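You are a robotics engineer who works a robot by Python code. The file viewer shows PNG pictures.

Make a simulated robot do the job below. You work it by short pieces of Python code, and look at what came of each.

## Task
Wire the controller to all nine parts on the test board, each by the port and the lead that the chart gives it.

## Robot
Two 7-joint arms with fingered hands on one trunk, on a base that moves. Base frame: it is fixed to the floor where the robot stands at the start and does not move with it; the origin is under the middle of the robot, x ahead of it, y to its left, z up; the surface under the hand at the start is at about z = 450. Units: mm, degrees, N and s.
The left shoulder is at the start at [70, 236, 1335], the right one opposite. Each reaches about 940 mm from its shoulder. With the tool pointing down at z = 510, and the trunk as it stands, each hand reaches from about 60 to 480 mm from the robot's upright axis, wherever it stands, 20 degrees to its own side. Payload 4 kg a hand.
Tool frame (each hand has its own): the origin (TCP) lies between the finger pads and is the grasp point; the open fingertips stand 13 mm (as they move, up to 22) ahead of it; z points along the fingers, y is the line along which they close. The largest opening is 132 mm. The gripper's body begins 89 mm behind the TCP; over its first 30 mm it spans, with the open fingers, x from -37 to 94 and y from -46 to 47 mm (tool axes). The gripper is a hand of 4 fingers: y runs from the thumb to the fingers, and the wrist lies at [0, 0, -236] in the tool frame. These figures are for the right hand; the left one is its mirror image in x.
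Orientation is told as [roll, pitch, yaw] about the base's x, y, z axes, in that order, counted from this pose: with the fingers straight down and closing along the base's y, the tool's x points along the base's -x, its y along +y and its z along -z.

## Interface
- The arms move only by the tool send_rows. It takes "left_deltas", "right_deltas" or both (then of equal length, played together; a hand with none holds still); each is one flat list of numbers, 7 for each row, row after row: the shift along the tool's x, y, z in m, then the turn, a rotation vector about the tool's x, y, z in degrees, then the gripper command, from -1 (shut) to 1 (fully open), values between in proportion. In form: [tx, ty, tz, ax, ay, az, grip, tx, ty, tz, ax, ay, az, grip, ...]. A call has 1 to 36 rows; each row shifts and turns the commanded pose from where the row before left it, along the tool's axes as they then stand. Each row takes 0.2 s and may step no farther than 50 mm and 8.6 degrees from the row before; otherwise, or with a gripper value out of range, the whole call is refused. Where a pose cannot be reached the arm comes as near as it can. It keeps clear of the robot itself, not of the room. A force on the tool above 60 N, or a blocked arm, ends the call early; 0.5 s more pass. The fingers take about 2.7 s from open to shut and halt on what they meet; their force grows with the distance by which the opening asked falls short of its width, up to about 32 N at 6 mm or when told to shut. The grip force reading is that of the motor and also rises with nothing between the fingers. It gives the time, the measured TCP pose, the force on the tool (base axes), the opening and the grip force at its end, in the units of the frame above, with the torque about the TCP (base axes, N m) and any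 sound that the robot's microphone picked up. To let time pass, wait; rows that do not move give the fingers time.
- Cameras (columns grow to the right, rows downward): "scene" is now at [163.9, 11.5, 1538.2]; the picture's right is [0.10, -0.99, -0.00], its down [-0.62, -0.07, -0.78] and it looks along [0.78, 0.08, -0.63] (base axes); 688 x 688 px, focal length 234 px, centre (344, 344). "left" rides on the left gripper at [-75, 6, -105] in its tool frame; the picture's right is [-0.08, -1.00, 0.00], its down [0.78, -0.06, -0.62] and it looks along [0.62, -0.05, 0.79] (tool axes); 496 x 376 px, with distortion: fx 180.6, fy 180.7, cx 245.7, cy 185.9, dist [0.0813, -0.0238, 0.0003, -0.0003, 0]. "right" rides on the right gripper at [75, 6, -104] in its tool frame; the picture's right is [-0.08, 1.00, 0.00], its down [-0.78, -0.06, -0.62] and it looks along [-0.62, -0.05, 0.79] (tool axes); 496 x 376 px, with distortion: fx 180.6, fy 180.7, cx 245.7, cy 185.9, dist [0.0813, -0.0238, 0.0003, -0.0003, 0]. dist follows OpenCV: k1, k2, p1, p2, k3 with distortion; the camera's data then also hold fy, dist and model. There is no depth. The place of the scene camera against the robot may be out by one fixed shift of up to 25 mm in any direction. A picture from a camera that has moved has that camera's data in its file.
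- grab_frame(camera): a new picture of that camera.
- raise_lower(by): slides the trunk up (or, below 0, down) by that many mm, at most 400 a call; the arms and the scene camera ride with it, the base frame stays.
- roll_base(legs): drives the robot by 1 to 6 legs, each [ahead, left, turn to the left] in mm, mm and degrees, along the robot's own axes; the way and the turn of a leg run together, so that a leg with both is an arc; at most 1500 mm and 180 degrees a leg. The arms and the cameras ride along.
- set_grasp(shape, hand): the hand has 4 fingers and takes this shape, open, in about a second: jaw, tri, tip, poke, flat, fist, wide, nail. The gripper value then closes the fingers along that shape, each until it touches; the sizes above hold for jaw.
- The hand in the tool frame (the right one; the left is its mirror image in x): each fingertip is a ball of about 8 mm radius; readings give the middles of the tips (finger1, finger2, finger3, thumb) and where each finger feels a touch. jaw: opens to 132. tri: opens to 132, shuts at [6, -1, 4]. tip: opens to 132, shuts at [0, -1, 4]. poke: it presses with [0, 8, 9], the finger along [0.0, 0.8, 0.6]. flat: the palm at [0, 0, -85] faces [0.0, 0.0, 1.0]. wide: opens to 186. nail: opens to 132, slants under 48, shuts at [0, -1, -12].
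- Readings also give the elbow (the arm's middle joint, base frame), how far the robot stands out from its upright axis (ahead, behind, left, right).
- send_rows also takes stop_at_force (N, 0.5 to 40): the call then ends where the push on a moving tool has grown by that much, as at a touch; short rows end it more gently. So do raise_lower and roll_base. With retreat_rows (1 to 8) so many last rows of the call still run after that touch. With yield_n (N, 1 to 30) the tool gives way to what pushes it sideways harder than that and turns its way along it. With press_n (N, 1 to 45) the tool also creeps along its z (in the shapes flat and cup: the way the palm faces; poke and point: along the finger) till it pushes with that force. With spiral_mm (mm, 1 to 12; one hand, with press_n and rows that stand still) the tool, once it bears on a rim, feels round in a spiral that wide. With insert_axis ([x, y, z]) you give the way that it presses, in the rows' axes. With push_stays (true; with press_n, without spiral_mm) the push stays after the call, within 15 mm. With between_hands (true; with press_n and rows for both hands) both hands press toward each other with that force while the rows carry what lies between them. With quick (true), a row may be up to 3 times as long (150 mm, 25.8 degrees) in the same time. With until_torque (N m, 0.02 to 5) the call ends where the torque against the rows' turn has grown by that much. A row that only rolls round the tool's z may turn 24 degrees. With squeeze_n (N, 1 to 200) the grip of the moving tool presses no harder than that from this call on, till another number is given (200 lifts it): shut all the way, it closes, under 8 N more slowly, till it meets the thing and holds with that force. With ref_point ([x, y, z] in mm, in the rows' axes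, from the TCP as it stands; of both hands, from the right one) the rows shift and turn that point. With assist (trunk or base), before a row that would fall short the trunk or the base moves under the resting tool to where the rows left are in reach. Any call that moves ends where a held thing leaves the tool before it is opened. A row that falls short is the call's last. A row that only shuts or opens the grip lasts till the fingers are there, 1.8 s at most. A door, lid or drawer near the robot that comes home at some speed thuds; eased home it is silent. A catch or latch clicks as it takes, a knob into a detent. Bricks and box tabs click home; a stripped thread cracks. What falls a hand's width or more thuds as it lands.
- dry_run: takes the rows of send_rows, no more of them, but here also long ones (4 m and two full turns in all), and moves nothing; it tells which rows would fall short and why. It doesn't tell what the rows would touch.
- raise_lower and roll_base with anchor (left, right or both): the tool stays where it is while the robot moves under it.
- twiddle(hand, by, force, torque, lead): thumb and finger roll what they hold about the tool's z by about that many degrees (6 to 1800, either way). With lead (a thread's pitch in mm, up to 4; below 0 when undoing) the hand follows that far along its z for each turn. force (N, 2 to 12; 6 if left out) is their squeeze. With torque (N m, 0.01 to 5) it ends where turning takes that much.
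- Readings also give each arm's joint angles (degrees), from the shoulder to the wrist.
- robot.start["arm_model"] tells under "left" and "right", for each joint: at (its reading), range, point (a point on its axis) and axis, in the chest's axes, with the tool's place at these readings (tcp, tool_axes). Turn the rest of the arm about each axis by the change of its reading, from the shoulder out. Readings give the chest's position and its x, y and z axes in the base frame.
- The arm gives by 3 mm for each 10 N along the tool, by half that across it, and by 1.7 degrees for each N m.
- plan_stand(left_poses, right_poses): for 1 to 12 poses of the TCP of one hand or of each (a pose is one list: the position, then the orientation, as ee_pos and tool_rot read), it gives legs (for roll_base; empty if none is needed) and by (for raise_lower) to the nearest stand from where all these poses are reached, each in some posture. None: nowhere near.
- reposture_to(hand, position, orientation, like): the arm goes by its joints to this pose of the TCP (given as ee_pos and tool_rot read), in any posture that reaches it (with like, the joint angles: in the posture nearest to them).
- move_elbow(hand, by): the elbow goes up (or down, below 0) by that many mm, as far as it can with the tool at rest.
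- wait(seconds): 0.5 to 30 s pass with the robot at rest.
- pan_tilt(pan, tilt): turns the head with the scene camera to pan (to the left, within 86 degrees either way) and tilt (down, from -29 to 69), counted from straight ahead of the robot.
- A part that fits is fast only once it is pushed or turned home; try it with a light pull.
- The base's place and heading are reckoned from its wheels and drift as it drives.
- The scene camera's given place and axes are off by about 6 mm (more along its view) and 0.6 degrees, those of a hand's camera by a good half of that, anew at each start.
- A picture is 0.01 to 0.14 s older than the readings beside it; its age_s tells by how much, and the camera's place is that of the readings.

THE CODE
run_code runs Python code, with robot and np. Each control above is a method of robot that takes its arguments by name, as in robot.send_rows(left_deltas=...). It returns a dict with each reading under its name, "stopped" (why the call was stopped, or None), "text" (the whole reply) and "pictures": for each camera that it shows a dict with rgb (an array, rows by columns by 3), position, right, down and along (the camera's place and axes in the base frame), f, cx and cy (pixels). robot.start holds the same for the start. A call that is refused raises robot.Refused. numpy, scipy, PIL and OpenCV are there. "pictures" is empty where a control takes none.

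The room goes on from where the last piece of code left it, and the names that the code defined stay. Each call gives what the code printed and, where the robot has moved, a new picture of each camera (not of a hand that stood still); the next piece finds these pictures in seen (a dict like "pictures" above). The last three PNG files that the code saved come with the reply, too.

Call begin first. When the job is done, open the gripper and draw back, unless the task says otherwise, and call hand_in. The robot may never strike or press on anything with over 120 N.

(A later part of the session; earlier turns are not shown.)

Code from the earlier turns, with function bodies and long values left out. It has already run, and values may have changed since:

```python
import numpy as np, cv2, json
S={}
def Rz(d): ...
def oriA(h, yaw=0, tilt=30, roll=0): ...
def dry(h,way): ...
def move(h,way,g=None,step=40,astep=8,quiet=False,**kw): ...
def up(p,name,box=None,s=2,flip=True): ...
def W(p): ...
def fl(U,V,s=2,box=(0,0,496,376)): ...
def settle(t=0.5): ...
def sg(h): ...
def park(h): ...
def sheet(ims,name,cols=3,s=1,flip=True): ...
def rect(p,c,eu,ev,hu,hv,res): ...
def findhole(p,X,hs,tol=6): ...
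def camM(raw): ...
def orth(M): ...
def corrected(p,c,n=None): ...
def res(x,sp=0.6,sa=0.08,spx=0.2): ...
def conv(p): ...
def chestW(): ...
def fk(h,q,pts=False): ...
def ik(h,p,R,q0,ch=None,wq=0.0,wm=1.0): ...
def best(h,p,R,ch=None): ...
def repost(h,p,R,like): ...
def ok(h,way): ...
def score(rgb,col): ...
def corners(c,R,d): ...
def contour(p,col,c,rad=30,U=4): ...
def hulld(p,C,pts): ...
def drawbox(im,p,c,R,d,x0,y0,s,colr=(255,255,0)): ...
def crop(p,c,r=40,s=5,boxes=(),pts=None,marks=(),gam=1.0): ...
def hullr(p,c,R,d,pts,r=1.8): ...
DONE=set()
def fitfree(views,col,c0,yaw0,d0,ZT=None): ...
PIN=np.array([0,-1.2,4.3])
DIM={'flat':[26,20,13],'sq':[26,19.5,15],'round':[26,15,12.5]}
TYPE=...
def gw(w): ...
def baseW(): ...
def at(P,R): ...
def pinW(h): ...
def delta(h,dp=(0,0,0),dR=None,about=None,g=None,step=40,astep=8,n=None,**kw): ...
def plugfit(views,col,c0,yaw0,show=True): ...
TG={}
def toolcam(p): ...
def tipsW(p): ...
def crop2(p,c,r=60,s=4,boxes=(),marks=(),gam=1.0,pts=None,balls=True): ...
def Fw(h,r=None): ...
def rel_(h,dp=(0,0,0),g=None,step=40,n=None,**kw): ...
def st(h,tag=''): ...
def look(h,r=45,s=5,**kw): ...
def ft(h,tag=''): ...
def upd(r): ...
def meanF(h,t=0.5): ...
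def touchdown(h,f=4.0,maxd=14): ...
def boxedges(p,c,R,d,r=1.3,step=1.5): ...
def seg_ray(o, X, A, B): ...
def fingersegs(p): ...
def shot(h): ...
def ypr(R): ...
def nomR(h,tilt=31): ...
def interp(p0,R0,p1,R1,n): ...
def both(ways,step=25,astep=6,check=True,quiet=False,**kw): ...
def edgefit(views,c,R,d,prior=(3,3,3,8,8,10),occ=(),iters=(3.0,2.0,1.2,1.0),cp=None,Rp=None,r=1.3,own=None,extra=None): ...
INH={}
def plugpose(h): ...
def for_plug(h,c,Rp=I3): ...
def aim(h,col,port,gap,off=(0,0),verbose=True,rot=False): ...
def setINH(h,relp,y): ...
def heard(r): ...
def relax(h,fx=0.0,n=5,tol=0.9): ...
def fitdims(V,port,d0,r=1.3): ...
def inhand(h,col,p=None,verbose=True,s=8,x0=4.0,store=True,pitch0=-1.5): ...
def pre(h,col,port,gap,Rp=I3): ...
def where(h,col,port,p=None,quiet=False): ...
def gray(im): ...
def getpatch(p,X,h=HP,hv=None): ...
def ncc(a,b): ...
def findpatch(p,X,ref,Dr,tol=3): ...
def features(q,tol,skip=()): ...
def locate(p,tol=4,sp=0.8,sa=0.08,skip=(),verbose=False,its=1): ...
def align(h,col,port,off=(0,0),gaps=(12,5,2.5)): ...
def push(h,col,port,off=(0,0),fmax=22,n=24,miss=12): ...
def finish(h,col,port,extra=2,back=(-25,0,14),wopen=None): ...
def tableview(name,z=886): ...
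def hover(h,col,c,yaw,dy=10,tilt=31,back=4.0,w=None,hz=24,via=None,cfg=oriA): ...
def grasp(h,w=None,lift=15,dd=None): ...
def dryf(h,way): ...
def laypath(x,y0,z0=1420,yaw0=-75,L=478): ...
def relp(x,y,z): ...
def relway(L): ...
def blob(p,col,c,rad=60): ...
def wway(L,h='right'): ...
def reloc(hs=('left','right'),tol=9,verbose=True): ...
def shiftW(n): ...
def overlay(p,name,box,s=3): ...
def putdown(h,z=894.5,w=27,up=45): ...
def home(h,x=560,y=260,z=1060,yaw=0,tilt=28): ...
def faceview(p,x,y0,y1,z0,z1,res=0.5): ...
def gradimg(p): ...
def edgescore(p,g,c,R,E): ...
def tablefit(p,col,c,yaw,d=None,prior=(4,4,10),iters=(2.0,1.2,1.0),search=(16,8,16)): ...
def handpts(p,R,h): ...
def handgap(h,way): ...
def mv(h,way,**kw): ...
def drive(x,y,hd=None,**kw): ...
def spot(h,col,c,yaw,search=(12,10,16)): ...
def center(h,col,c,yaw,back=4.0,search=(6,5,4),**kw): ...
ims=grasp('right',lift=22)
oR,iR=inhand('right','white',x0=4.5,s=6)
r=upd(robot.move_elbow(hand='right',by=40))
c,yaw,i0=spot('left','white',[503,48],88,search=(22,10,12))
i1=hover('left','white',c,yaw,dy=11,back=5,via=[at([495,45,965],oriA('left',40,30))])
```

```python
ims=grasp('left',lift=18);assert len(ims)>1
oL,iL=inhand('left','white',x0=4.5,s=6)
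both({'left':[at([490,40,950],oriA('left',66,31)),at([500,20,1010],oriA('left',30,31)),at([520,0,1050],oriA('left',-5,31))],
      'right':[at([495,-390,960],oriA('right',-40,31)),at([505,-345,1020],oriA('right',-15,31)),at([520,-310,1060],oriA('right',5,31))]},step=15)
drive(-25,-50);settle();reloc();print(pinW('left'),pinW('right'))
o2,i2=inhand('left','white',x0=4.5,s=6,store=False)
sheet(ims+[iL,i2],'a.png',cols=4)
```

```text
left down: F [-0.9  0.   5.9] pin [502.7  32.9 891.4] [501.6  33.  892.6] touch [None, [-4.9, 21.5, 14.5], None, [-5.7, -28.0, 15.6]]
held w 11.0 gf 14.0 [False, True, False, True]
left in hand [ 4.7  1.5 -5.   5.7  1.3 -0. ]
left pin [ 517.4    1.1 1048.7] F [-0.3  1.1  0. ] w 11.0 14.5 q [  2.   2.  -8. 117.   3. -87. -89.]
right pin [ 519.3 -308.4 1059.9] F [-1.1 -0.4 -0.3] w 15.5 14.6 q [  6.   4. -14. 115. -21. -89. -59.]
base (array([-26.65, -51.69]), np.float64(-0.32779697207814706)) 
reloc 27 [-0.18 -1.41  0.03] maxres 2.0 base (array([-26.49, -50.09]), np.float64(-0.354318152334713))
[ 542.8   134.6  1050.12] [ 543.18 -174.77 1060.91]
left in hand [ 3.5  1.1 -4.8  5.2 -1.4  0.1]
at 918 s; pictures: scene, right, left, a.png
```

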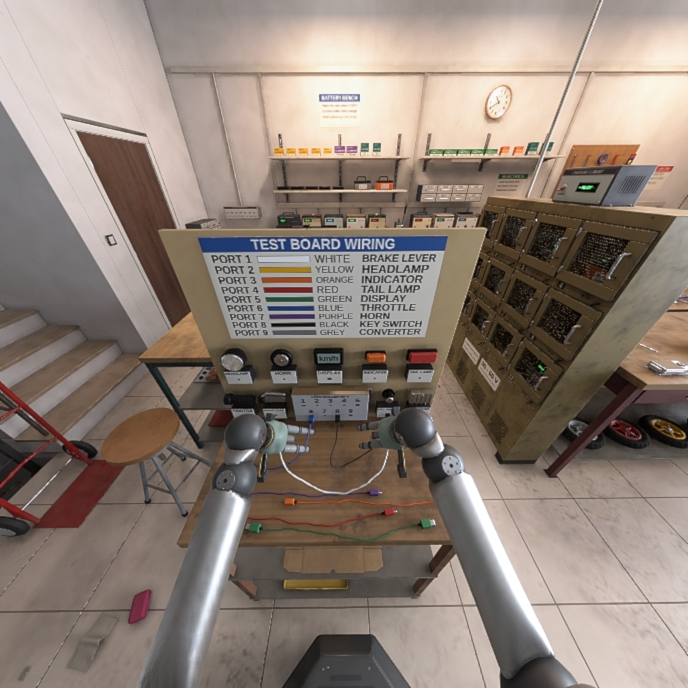

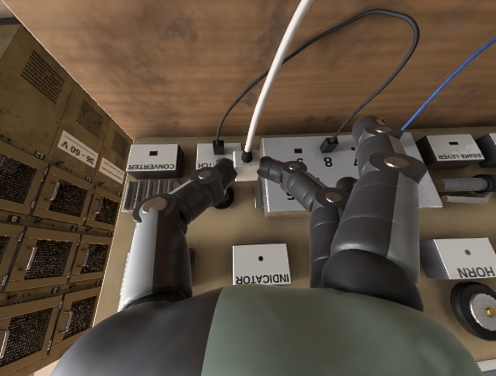

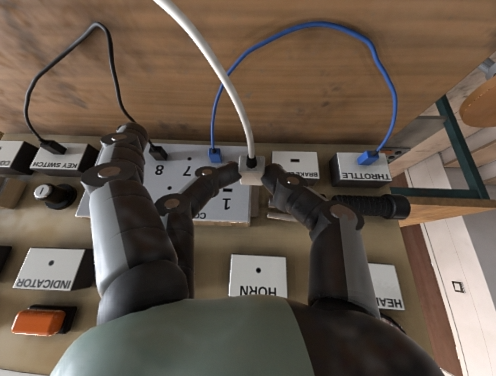

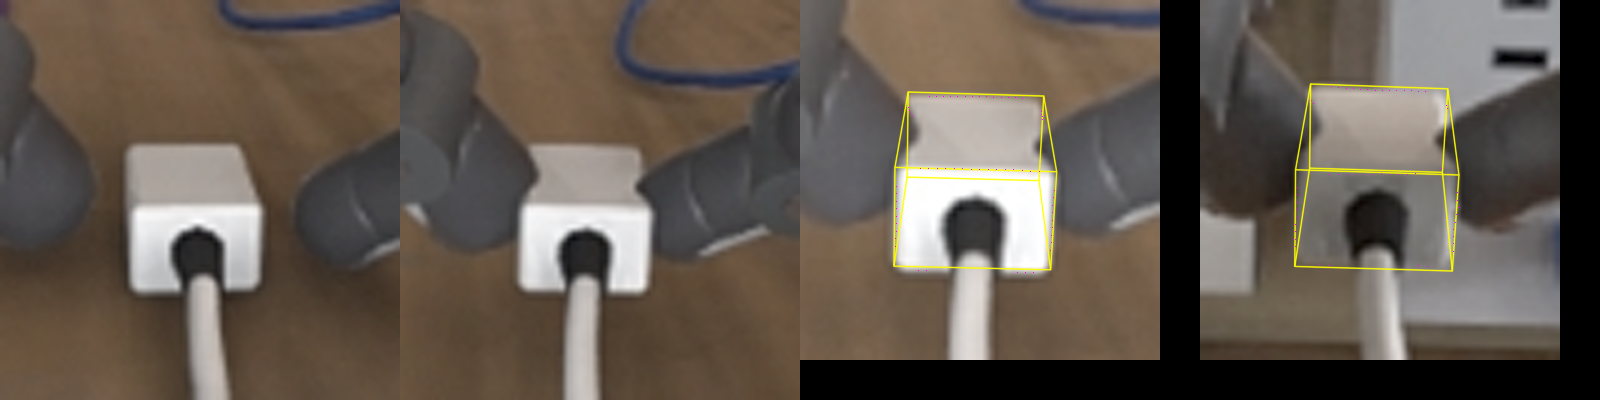

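```python
setINH('left',[4.0,1.1,-5.0],[5.3,-1.4,0.1])
both({'left':[pre('left','white','p1',60)],'right':[at([560,-190,1060],oriA('right',5,31))]},step=15,quiet=True)
mv('left',pre('left','white','p1',42));settle()
o2,i2=inhand('left','white',x0=4.0,s=6,store=False)
mv('left',pre('left','white','p1',22,Rz(-1.0)));settle()
i0=align('left','white','p1')
sheet([i2,i0],'a.png',cols=2)
```

```text
left in hand [ 4.1  1.  -5.1  4.9 -1.5 -0.1]
aligned n 14 [-2.97 -0.1   0.33] [-0.9 -0.2 -0.1]
at 927 s; pictures: scene, right, left, a.png
```

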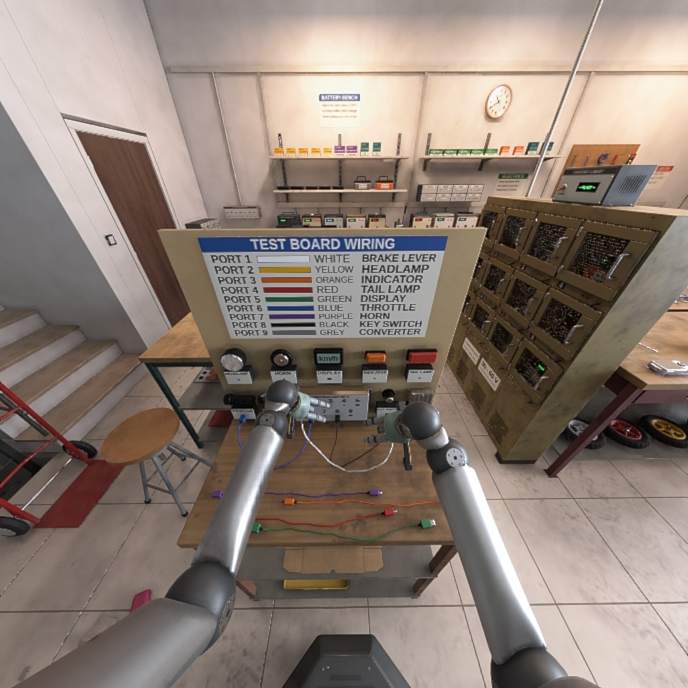

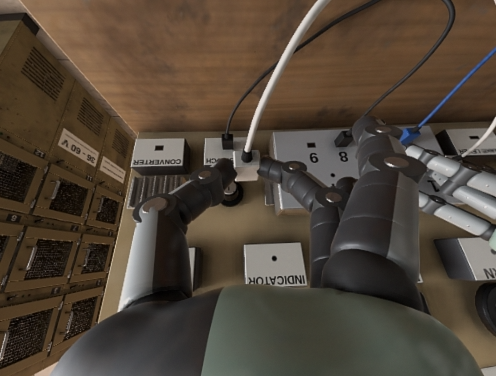

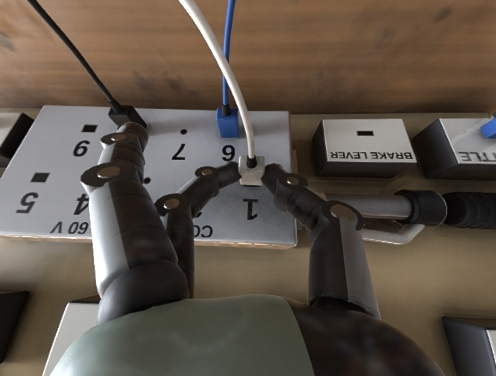

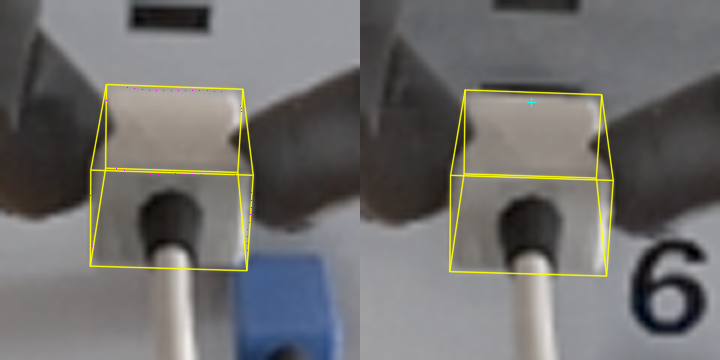

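```python
import inspect
print(DONE, INH)
print(pinW('left'), pinW('right'), baseW())
```

```text
{'p8', 'p6', 'thr', 'key'} {'right': (array([-1.83,  0.75,  9.93]), array([[-0.85, -0.09, -0.52],
       [-0.1 ,  1.  , -0.02],
       [ 0.52,  0.03, -0.85]])), 'left': (array([ 0.85, -2.3 , 10.65]), array([[ 0.87, -0.08,  0.49],
       [-0.09, -1.  ,  0.  ],
       [ 0.49, -0.05, -0.87]]))}
[ 672.16   95.66 1011.86] [ 560.42 -190.89 1060.61] (array([-26.49, -50.09]), np.float64(-0.354318152334713))
at 927 s; pictures: none, as the robot has not moved
```

```python
okk,ims=push('left','white','p1')
out=[ims[0],ims[-1]]
if okk: out.append(finish('left','white','p1'))
sheet(out,'a.png') if 'name' in inspect.signature(sheet).parameters or True else None
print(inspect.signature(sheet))
```

```text
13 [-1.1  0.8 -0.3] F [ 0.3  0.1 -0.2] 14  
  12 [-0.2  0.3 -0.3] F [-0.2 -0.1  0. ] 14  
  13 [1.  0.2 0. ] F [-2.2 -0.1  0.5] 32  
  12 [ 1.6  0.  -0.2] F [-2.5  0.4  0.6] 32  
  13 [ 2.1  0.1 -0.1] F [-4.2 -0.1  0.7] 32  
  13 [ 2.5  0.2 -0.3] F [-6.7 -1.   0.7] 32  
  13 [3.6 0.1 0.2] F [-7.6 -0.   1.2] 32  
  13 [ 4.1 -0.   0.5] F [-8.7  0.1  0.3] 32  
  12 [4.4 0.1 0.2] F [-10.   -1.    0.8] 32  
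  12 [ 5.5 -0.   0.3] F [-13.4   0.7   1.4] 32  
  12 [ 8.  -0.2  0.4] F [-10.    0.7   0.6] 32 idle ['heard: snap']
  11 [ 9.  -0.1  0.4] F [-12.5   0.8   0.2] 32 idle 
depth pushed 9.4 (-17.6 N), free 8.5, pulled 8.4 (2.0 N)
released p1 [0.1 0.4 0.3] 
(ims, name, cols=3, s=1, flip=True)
at 956 s; pictures: scene, left, a.png
```

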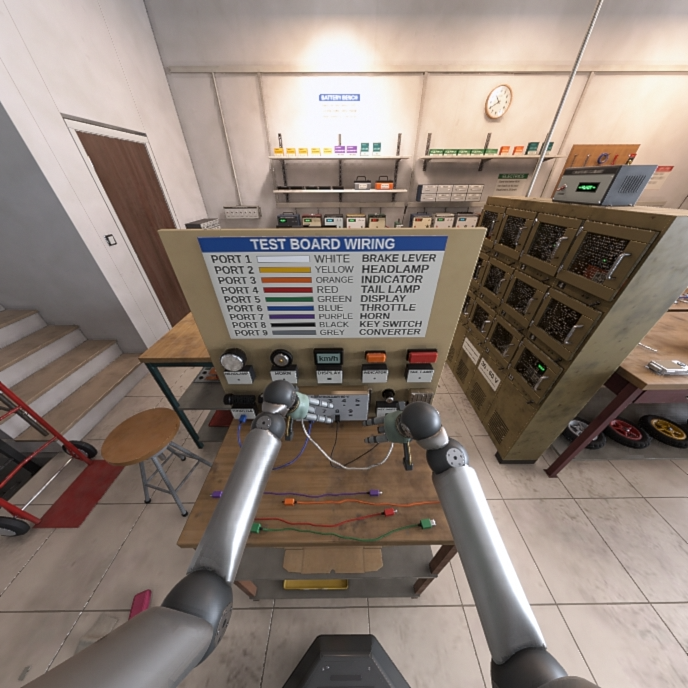

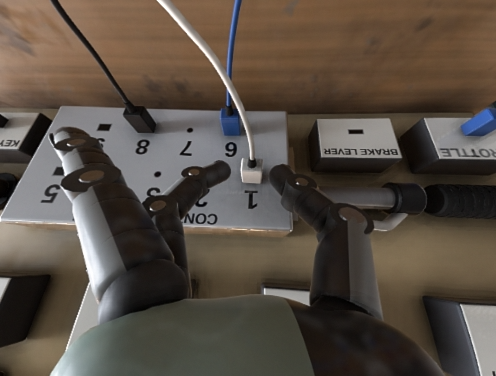

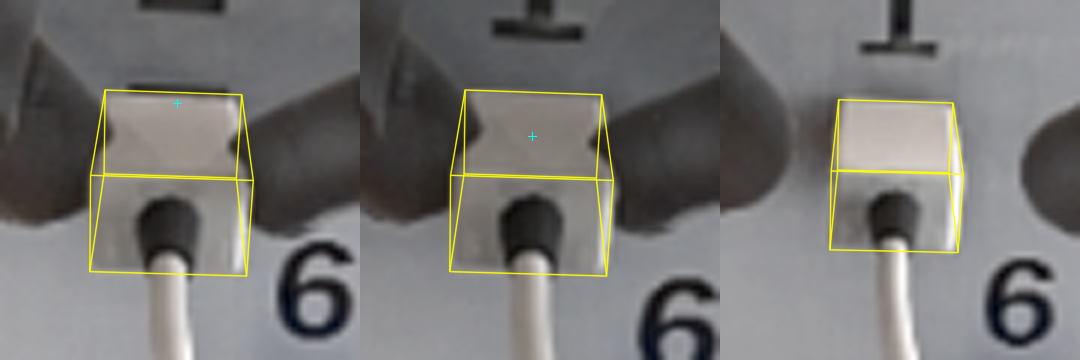

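```python
r=rel_('left',[-60,0,45],step=12);settle();print(pinW('left'),Fw('left').round(1))
```

```text
[ 596.81   93.64 1070.16] [0.3 0.4 0.4]
at 959 s; pictures: scene, left
```

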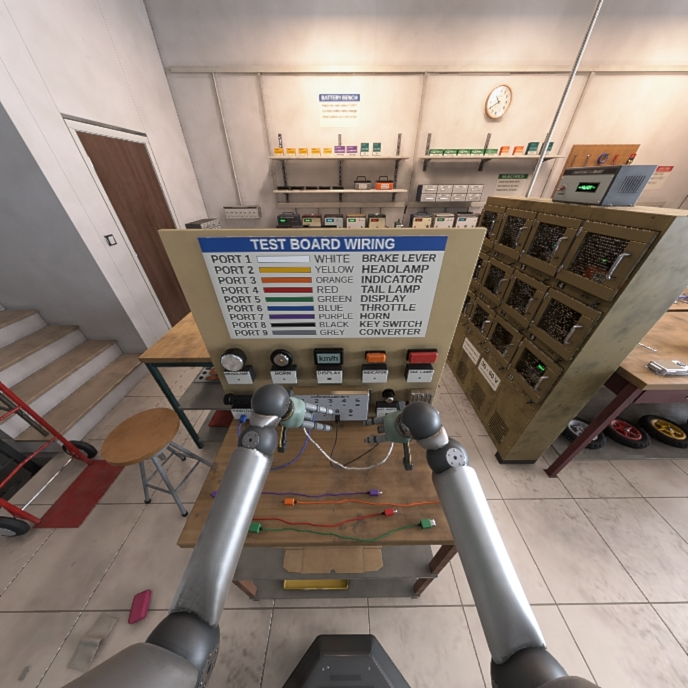

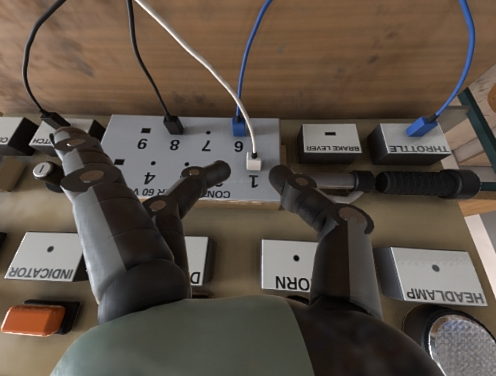

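```python
mv('left',[at([570,100,1120],oriA('left',0,28)),at([520,280,1130],oriA('left',0,28))])
print(np.round(S['left_joint angles']),np.round(S['right_joint angles']))
drive(-26,120,0)
print(baseW(),pinW('right'),Fw('right').round(1))
```

```text
[  10.   -3.   16.  124.    8. -106. -113.] [  8.   2. -10. 112. -22. -88. -63.]
base (array([-24.24, 121.49]), np.float64(-0.25431815233469024)) 
(array([-24.24, 121.49]), np.float64(-0.25431815233469024)) [ 562.12  -19.89 1059.41] [0.1 0.1 1.1]
at 963 s; pictures: scene, right, left
```

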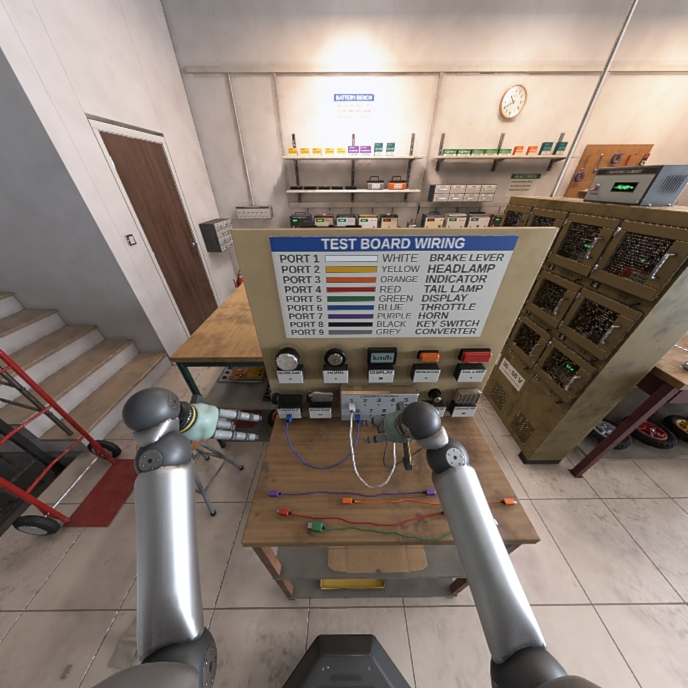

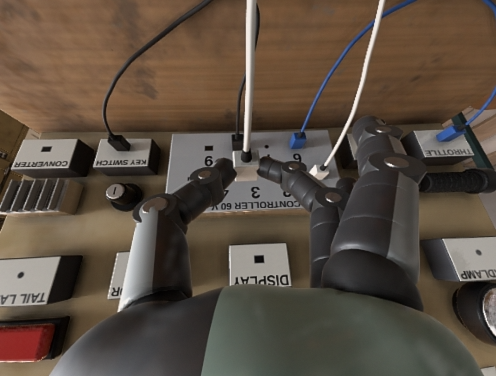

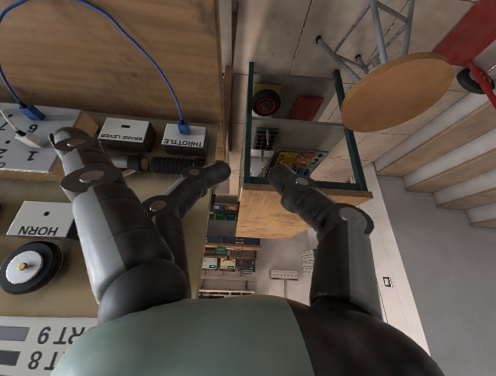

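```python
rel_('right',[25,0,25],step=12)
drive(-20,240,0);i1=shot('scene')
drive(-10,350,0)
settle();reloc(('right',))
print(baseW(),pinW('right'),Fw('right').round(1))
o,im=inhand('right','white',x0=4.5);sheet([im],'a.png')
```

```text
base (array([-18.77, 246.55]), np.float64(0.14568184766528702)) 
base (array([-11.9 , 344.33]), np.float64(0.24568184766530976)) 
reloc 29 [ 2.75  0.24 -0.07] maxres 2.4 base (array([-15.04, 343.  ]), np.float64(0.31086994748238794))
(array([-15.04, 343.  ]), np.float64(0.31086994748238794)) [ 598.43  205.42 1086.72] [-0.4 -0.4 -0.4]
right in hand [ 4.1  1.9 -3.8 -5.6 -3.2 -4.2]
at 970 s; pictures: scene, right, left, a.png
```

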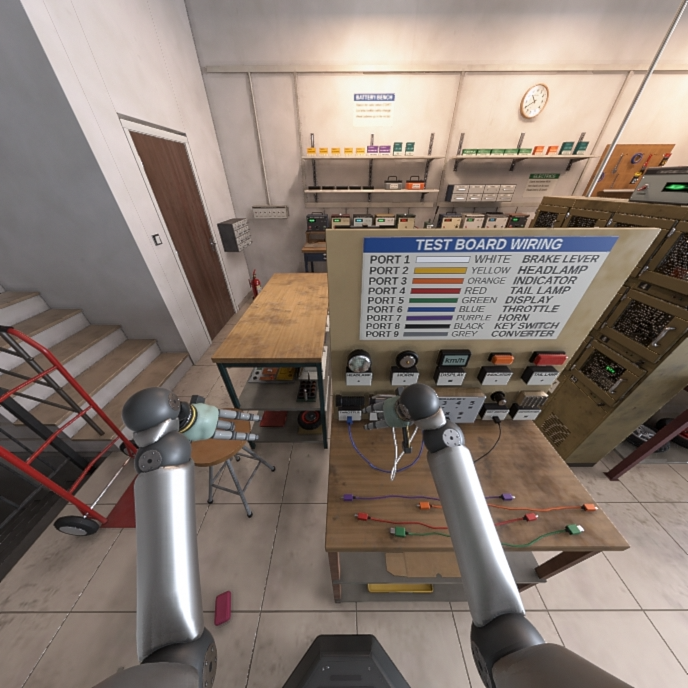

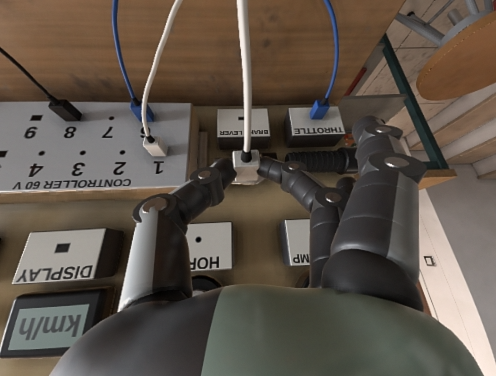

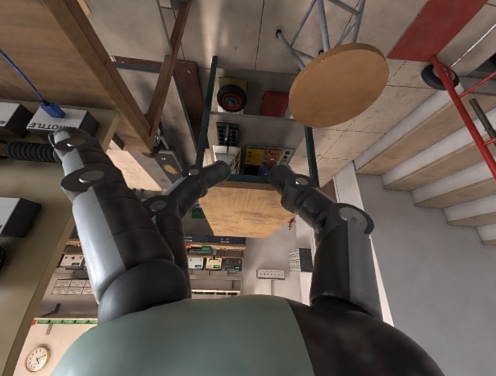

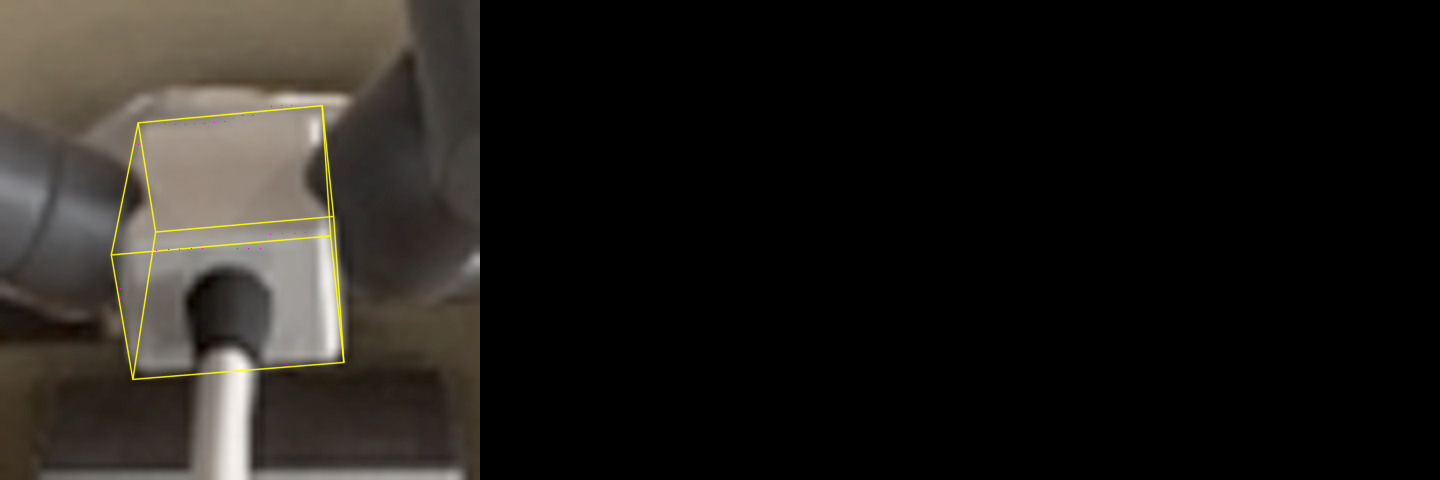

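```python
setINH('right',[4.5,2.0,-3.9],[-5.5,0.4,1.3])
print(np.round(S['right_fingertips']))
p,R=pre('right','white','brake',60,Rz(1))
mv('right',[(p+[0,0,60],R),(p,R)],step=15);settle()
o,im=inhand('right','white',x0=4.5,store=False);o2,im2=inhand('right','white',x0=4.5,store=False,pitch0=0.5);sheet([im,im2],'a.png')
print(np.round(S['right_fingertips']),Fw('right').round(1))
```

```text
[[ 23.  77.   4.]
 [  0.  15.   5.]
 [-23.  78.   4.]
 [ -0. -16.   3.]]
right in hand [ 3.3  2.2 -3.3 -4.  -0.2 -0.5]
right in hand [ 3.3  2.2 -3.3 -4.  -0.1 -0.4]
[[ 23.  77.   4.]
 [  0.  15.   5.]
 [-23.  78.   4.]
 [ -0. -16.   3.]] [-1.1  0.7  0.2]
at 973 s; pictures: scene, right, a.png
```

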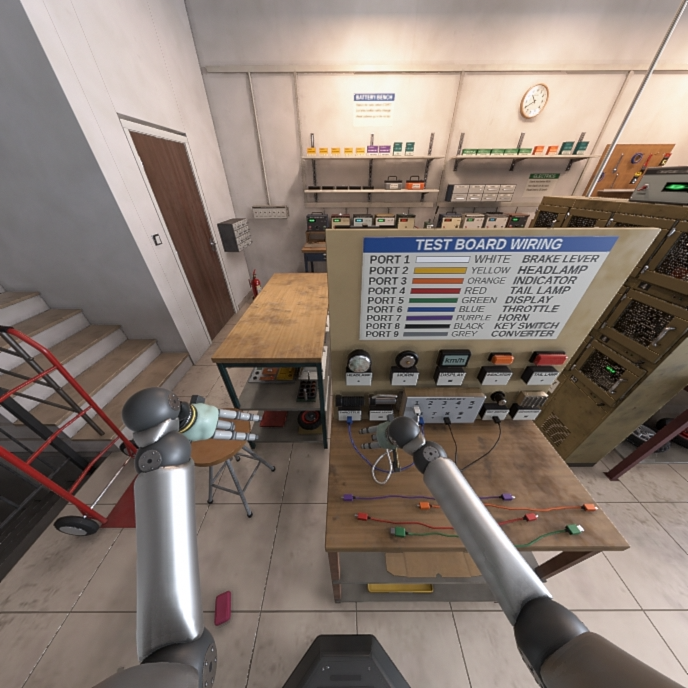

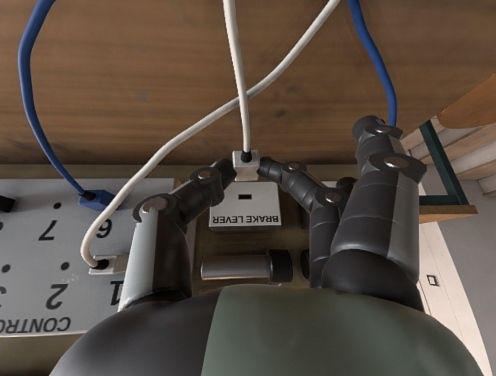

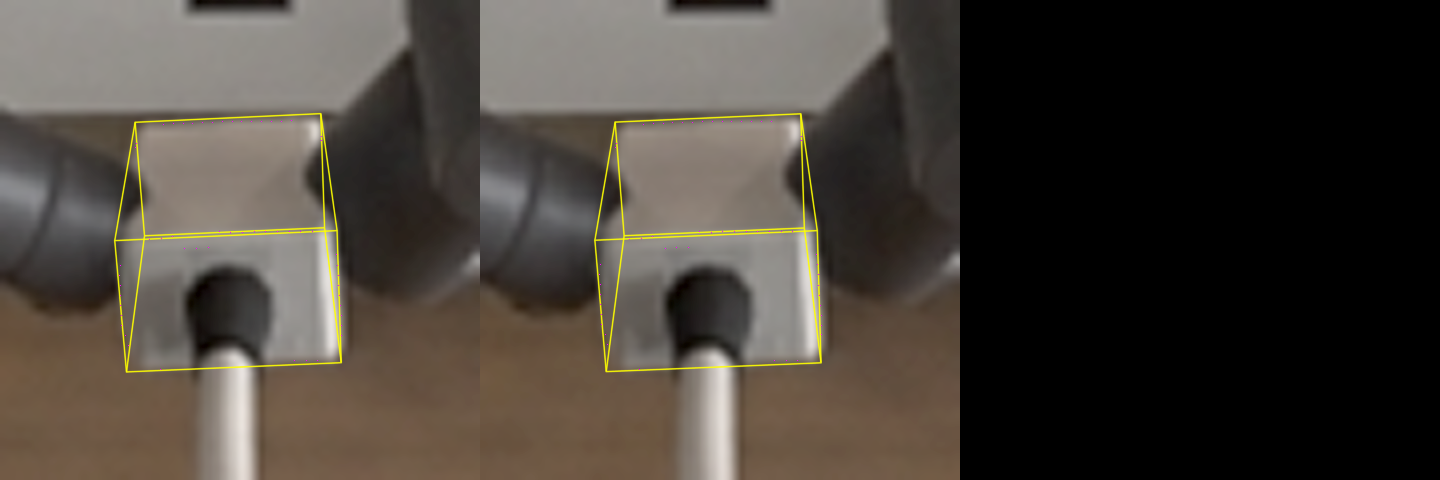

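```python
setINH('right',[4.0,2.15,-3.7],[-4.6,0,0])
mv('right',pre('right','white','brake',25,Rz(1)),step=10);settle()
im=align('right','white','brake');sheet([im],'a.png');print(Fw('right').round(1),S['right_touch'])
```

```text
aligned n 4 [-2.04 -0.08 -0.44] [ 1.1 -0.3 -0.2]
[ 0.2 -0.6 -0.1] [None, [-0.5, 9.9, 4.3], None, [0.1, -9.8, 4.6]]
at 981 s; pictures: scene, right, a.png
```

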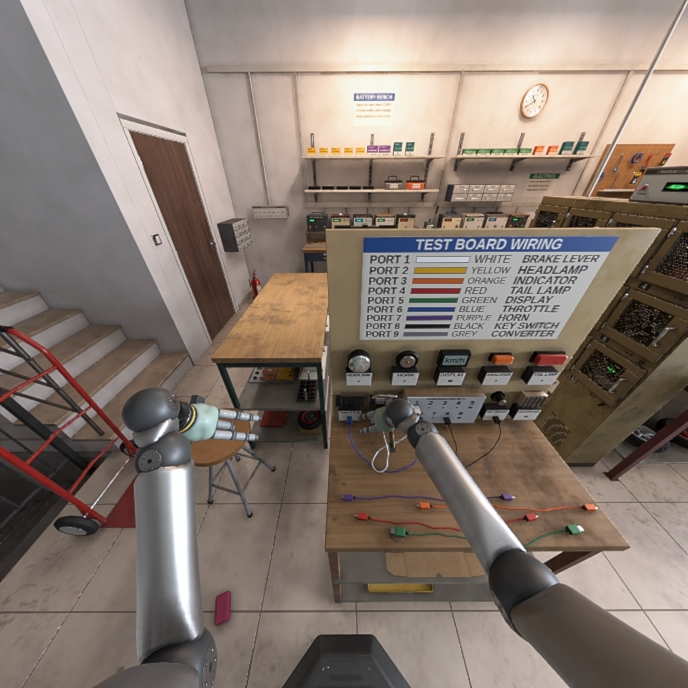

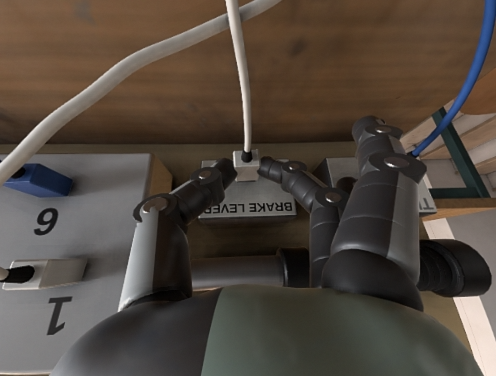

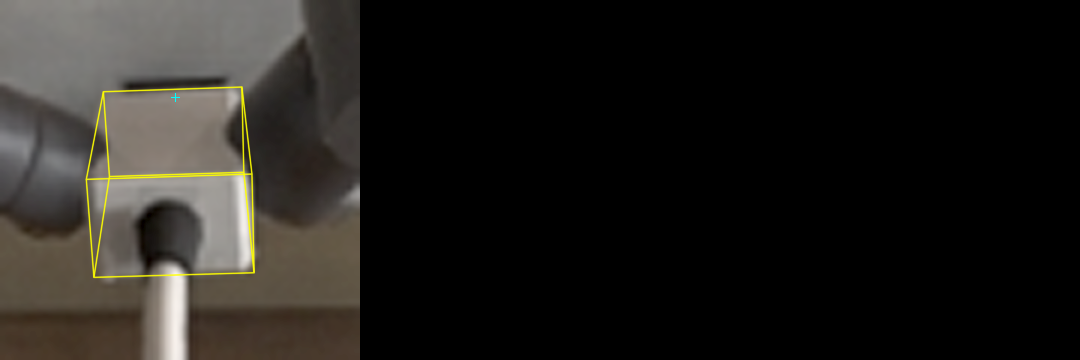

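```python
okk,ims=push('right','white','brake')
out=[ims[0],ims[-1]]
if okk: out.append(finish('right','white','brake'))
sheet(out,'a.png')
```

```text
4 [-0.7 -0.7  0.5] F [ 0.4  0.2 -0.1] 14  
  3 [ 0.5 -0.4  0.7] F [-1.8 -0.2 -0.2] 14  
  3 [ 2.1 -0.6 -0. ] F [-2.3 -0.6  0.5] 32  
  3 [ 2.6 -0.6 -0.2] F [-4.7 -0.4  0.2] 32  
  3 [ 2.7 -0.8 -0.4] F [-5.   0.3  0.7] 32  
  3 [ 3.1 -1.  -0.5] F [-7.   0.8  0.3] 32  
  3 [ 3.7 -1.  -0.6] F [-10.9  -1.    1.1] 32  
  3 [ 3.9 -1.  -0.6] F [-12.3  -1.1   3. ] 32  
  2 [ 5.2 -0.6 -0.5] F [-14.2  -2.    2.8] 32  
  1 [ 4.6  0.1 -0.8] F [-16.4  -1.5   2.7] 32  
  0 [ 7.4 -0.  -0.8] F [-16.1  -1.2   1.8] 32 idle 
  1 [ 6.7 -1.1  0.4] F [-18.2  -0.7   0.6] 32 idle 
  1 [ 9.1 -0.8  0.3] F [-18.8  -1.7   0.5] 32 idle ['heard: snap']
  0 [ 8.8  0.  -1.2] F [-21.   -1.1   0.4] 33 idle 
depth pushed 9.3 (-23.6 N), free 8.4, pulled 8.8 (1.9 N)
released brake [-0.5  0.6  0.4]
at 1010 s; pictures: scene, right, a.png
```

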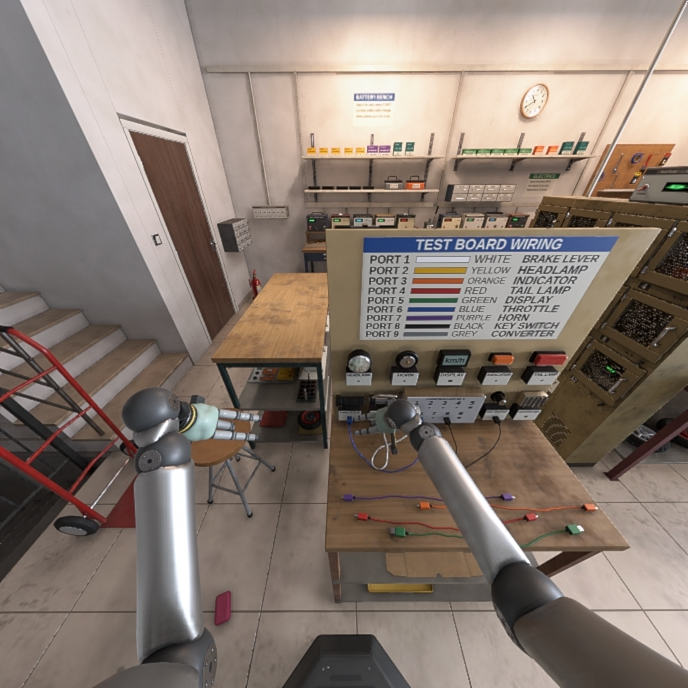

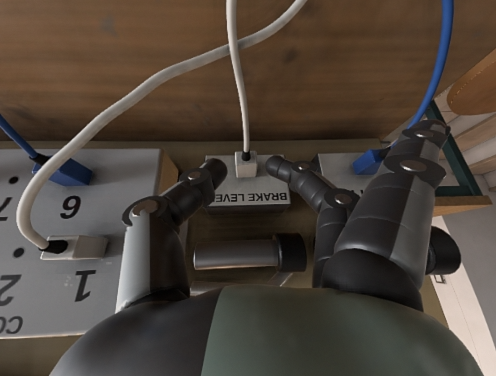

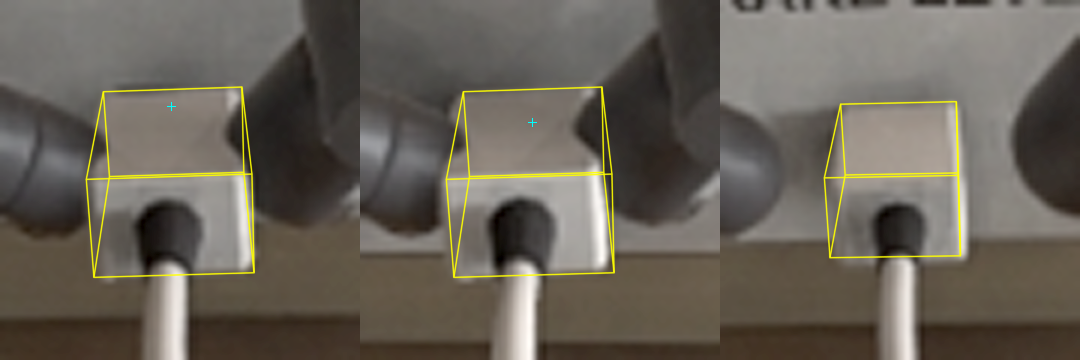

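```python
r=rel_('right',[-45,0,50],step=10);print(Fw('right').round(1))
r=rel_('right',[-50,0,70],step=15);settle();print(pinW('right'),Fw('right').round(1))
i1=shot('right')
mv('right',at([520,60,1130],oriA('right',0,28)));settle()
tableview('b.png')
```

```text
[ 0.2  0.2 -0.5]
[ 575.2   209.83 1079.32] [0.1 0.  0. ]
at 1017 s; pictures: scene, right, b.png
```

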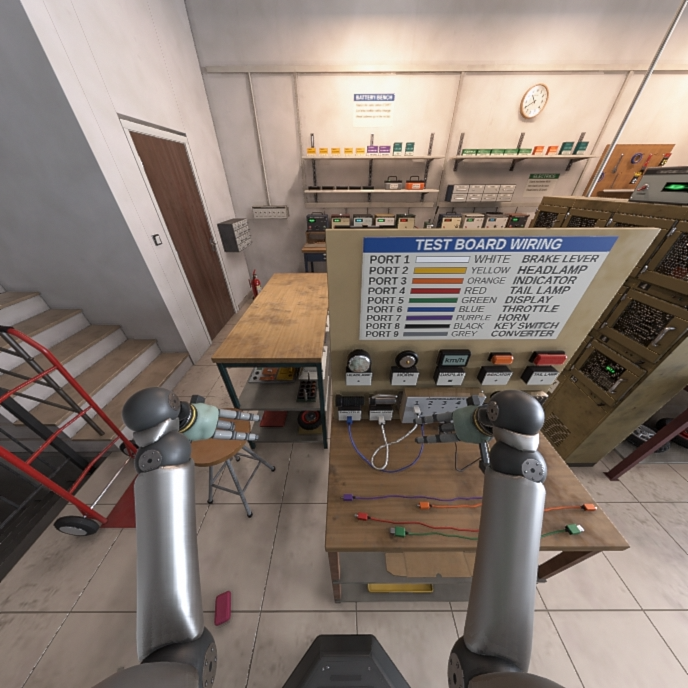

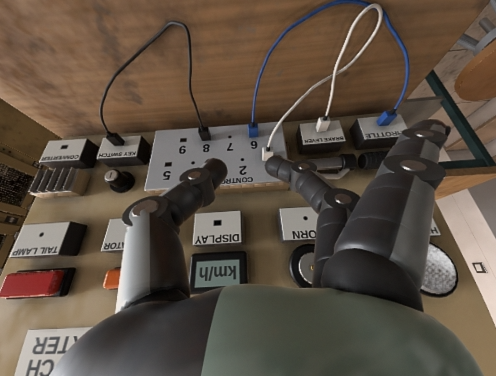

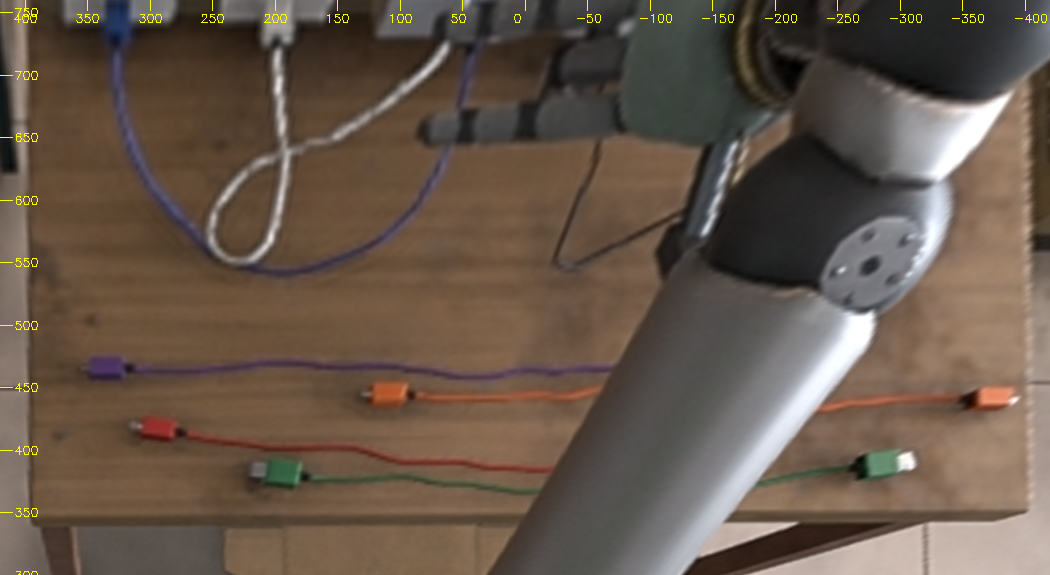

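```python
mv('right',at([520,90,1130],oriA('right',0,28)))
drive(-60,98,0);settle();reloc()
mv('left',at([463,335,990],oriA('left',0,25)));mv('right',at([465,-140,990],oriA('right',0,25)));settle()
cT,yT,i1=spot('left','purple',[463,335],90)
cH,yH,i2=spot('right','purple',[465,-140],-90)
sheet([i1,i2],'a.png')
```

```text
base (array([-61.83,  97.66]), np.float64(0.41086994748238226)) 
reloc 19 [ 0.27 -1.15 -0.09] maxres 1.5 base (array([-62.18,  97.67]), np.float64(0.5013145787443989))
right at [ 460.7 -139.8  988.5] err [-2.5 -1.  -5.4] 0.3 F [0.6 0.3 1. ] w 27.2 q [ -5.  -2.   5. 115. -16. -84. -79.]  
spot purple [463.7 337.8 886. ] 89.8
spot purple [ 463.5 -135.7  886. ] -90.6
at 1024 s; pictures: scene, right, left, a.png
```

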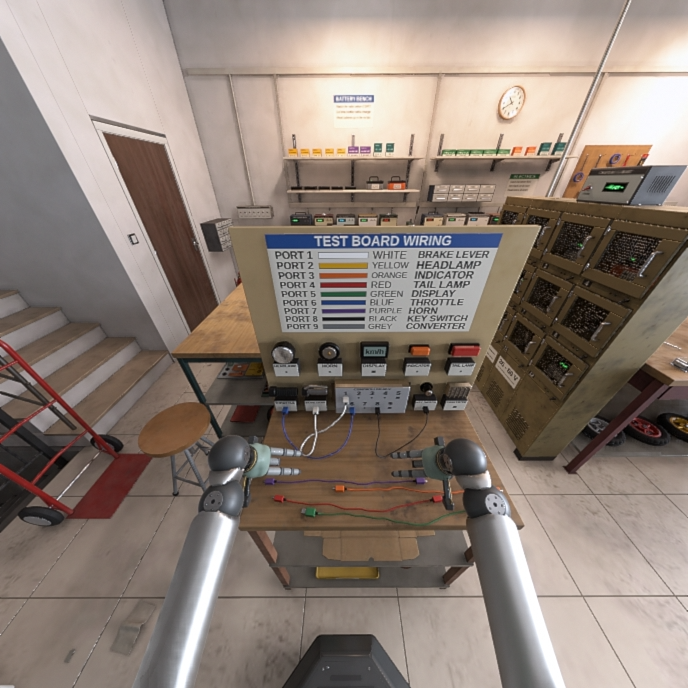

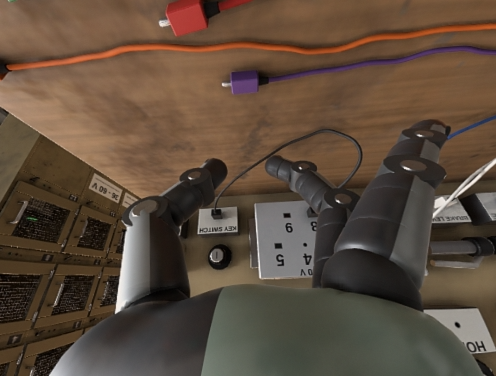

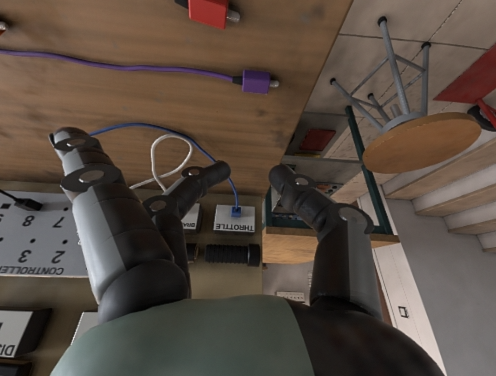

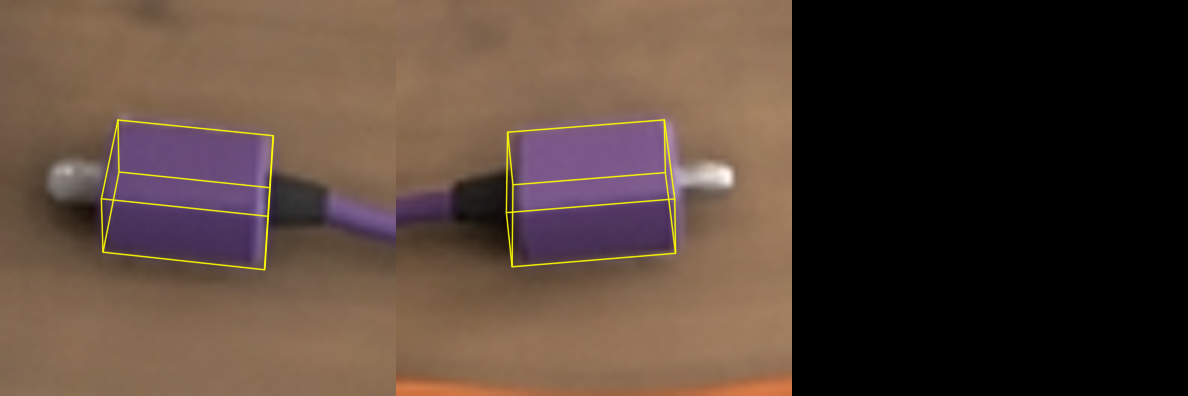

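```python
i1=hover('left','purple',cT,yT,dy=11,back=5,via=[at([463,335,960],oriA('left',40,30))])
i2=hover('right','purple',cH,yH,dy=11,back=5,via=[at([463,-136,960],oriA('right',-40,30))])
sheet([i1,i2],'a.png')
```

```text
left purple plug [461.7 337.7 886. ] 92.0 corr [-0. -0.  0.] pin z 915.0
right at [ 466.7 -128.4  925.6] err [ 2.3 -0.1  6.9] 0.5 F [ 0.5 -0.1 -0.6] w 24.0 q [  25.   20.  -54.   85.   25. -106.    9.]  
right purple plug [ 464.7 -139.8  886. ] -88.2 corr [-1.2 -4.3  0. ] pin z 920.7
at 1031 s; pictures: scene, right, left, a.png
```

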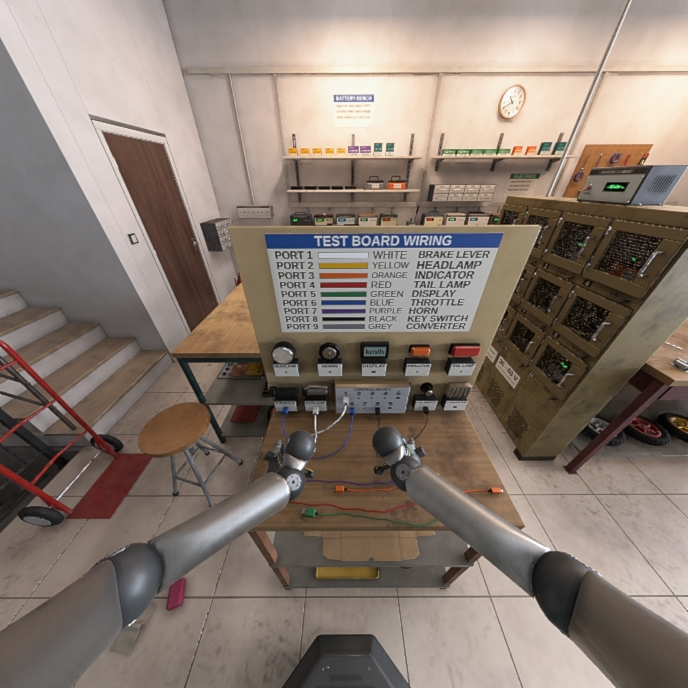

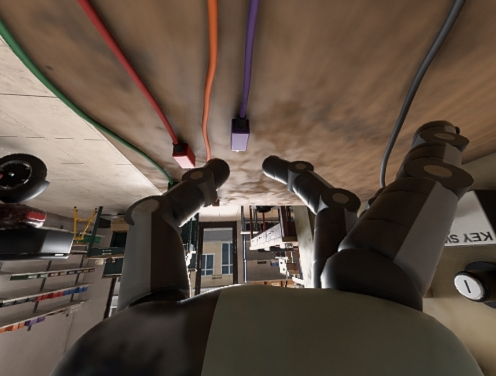

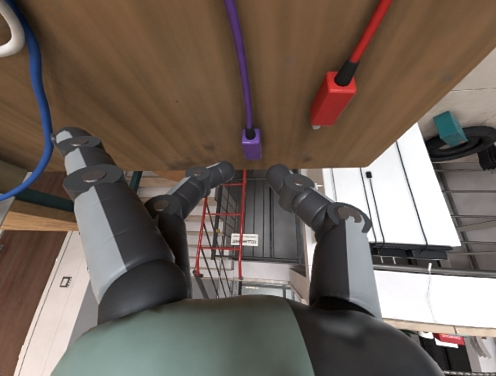

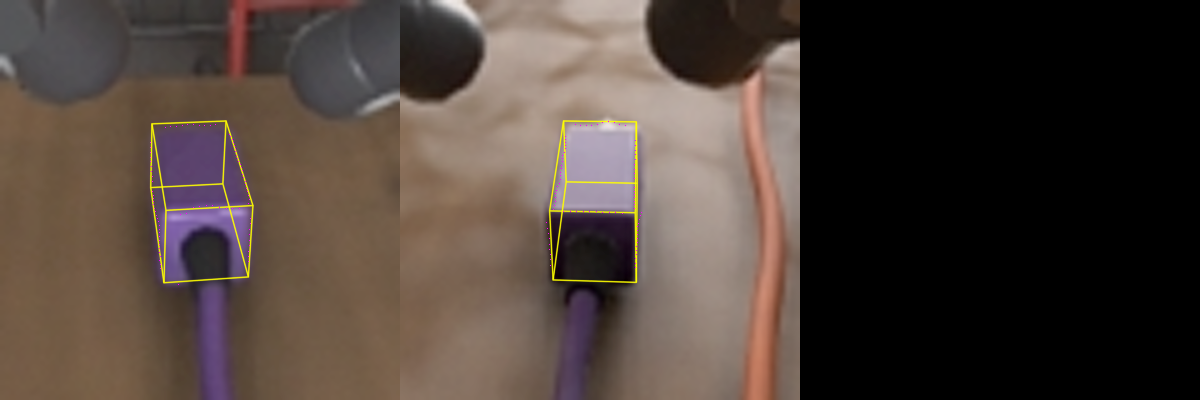

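```python
a=grasp('left',lift=12)
i=center('right','purple',TG['right']['c'],TG['right']['yaw'],5)
b=grasp('right',w=20,lift=12)
sheet(a+b,'a.png',cols=4)
```

```text
left down: F [0.3 1.1 3.3] pin [460.6 330.2 891.6] [460.  331.4 891.2] touch [None, None, None, [-6.5, -24.0, 14.8]]
held w 9.3 gf 14.1 [False, True, False, True]
right purple plug [ 464.5 -138.   886. ] -89.5 corr [-1.3 -2.2  0. ] pin z 920.7
right down: F [-1.4  0.9  5.2] pin [ 465.5 -133.7  891. ] [ 465.6 -132.5  891.9] touch [None, None, None, [6.6, -23.2, 14.3]]
held w 10.5 gf 14.4 [False, True, False, True]
at 1051 s; pictures: scene, right, left, a.png
```

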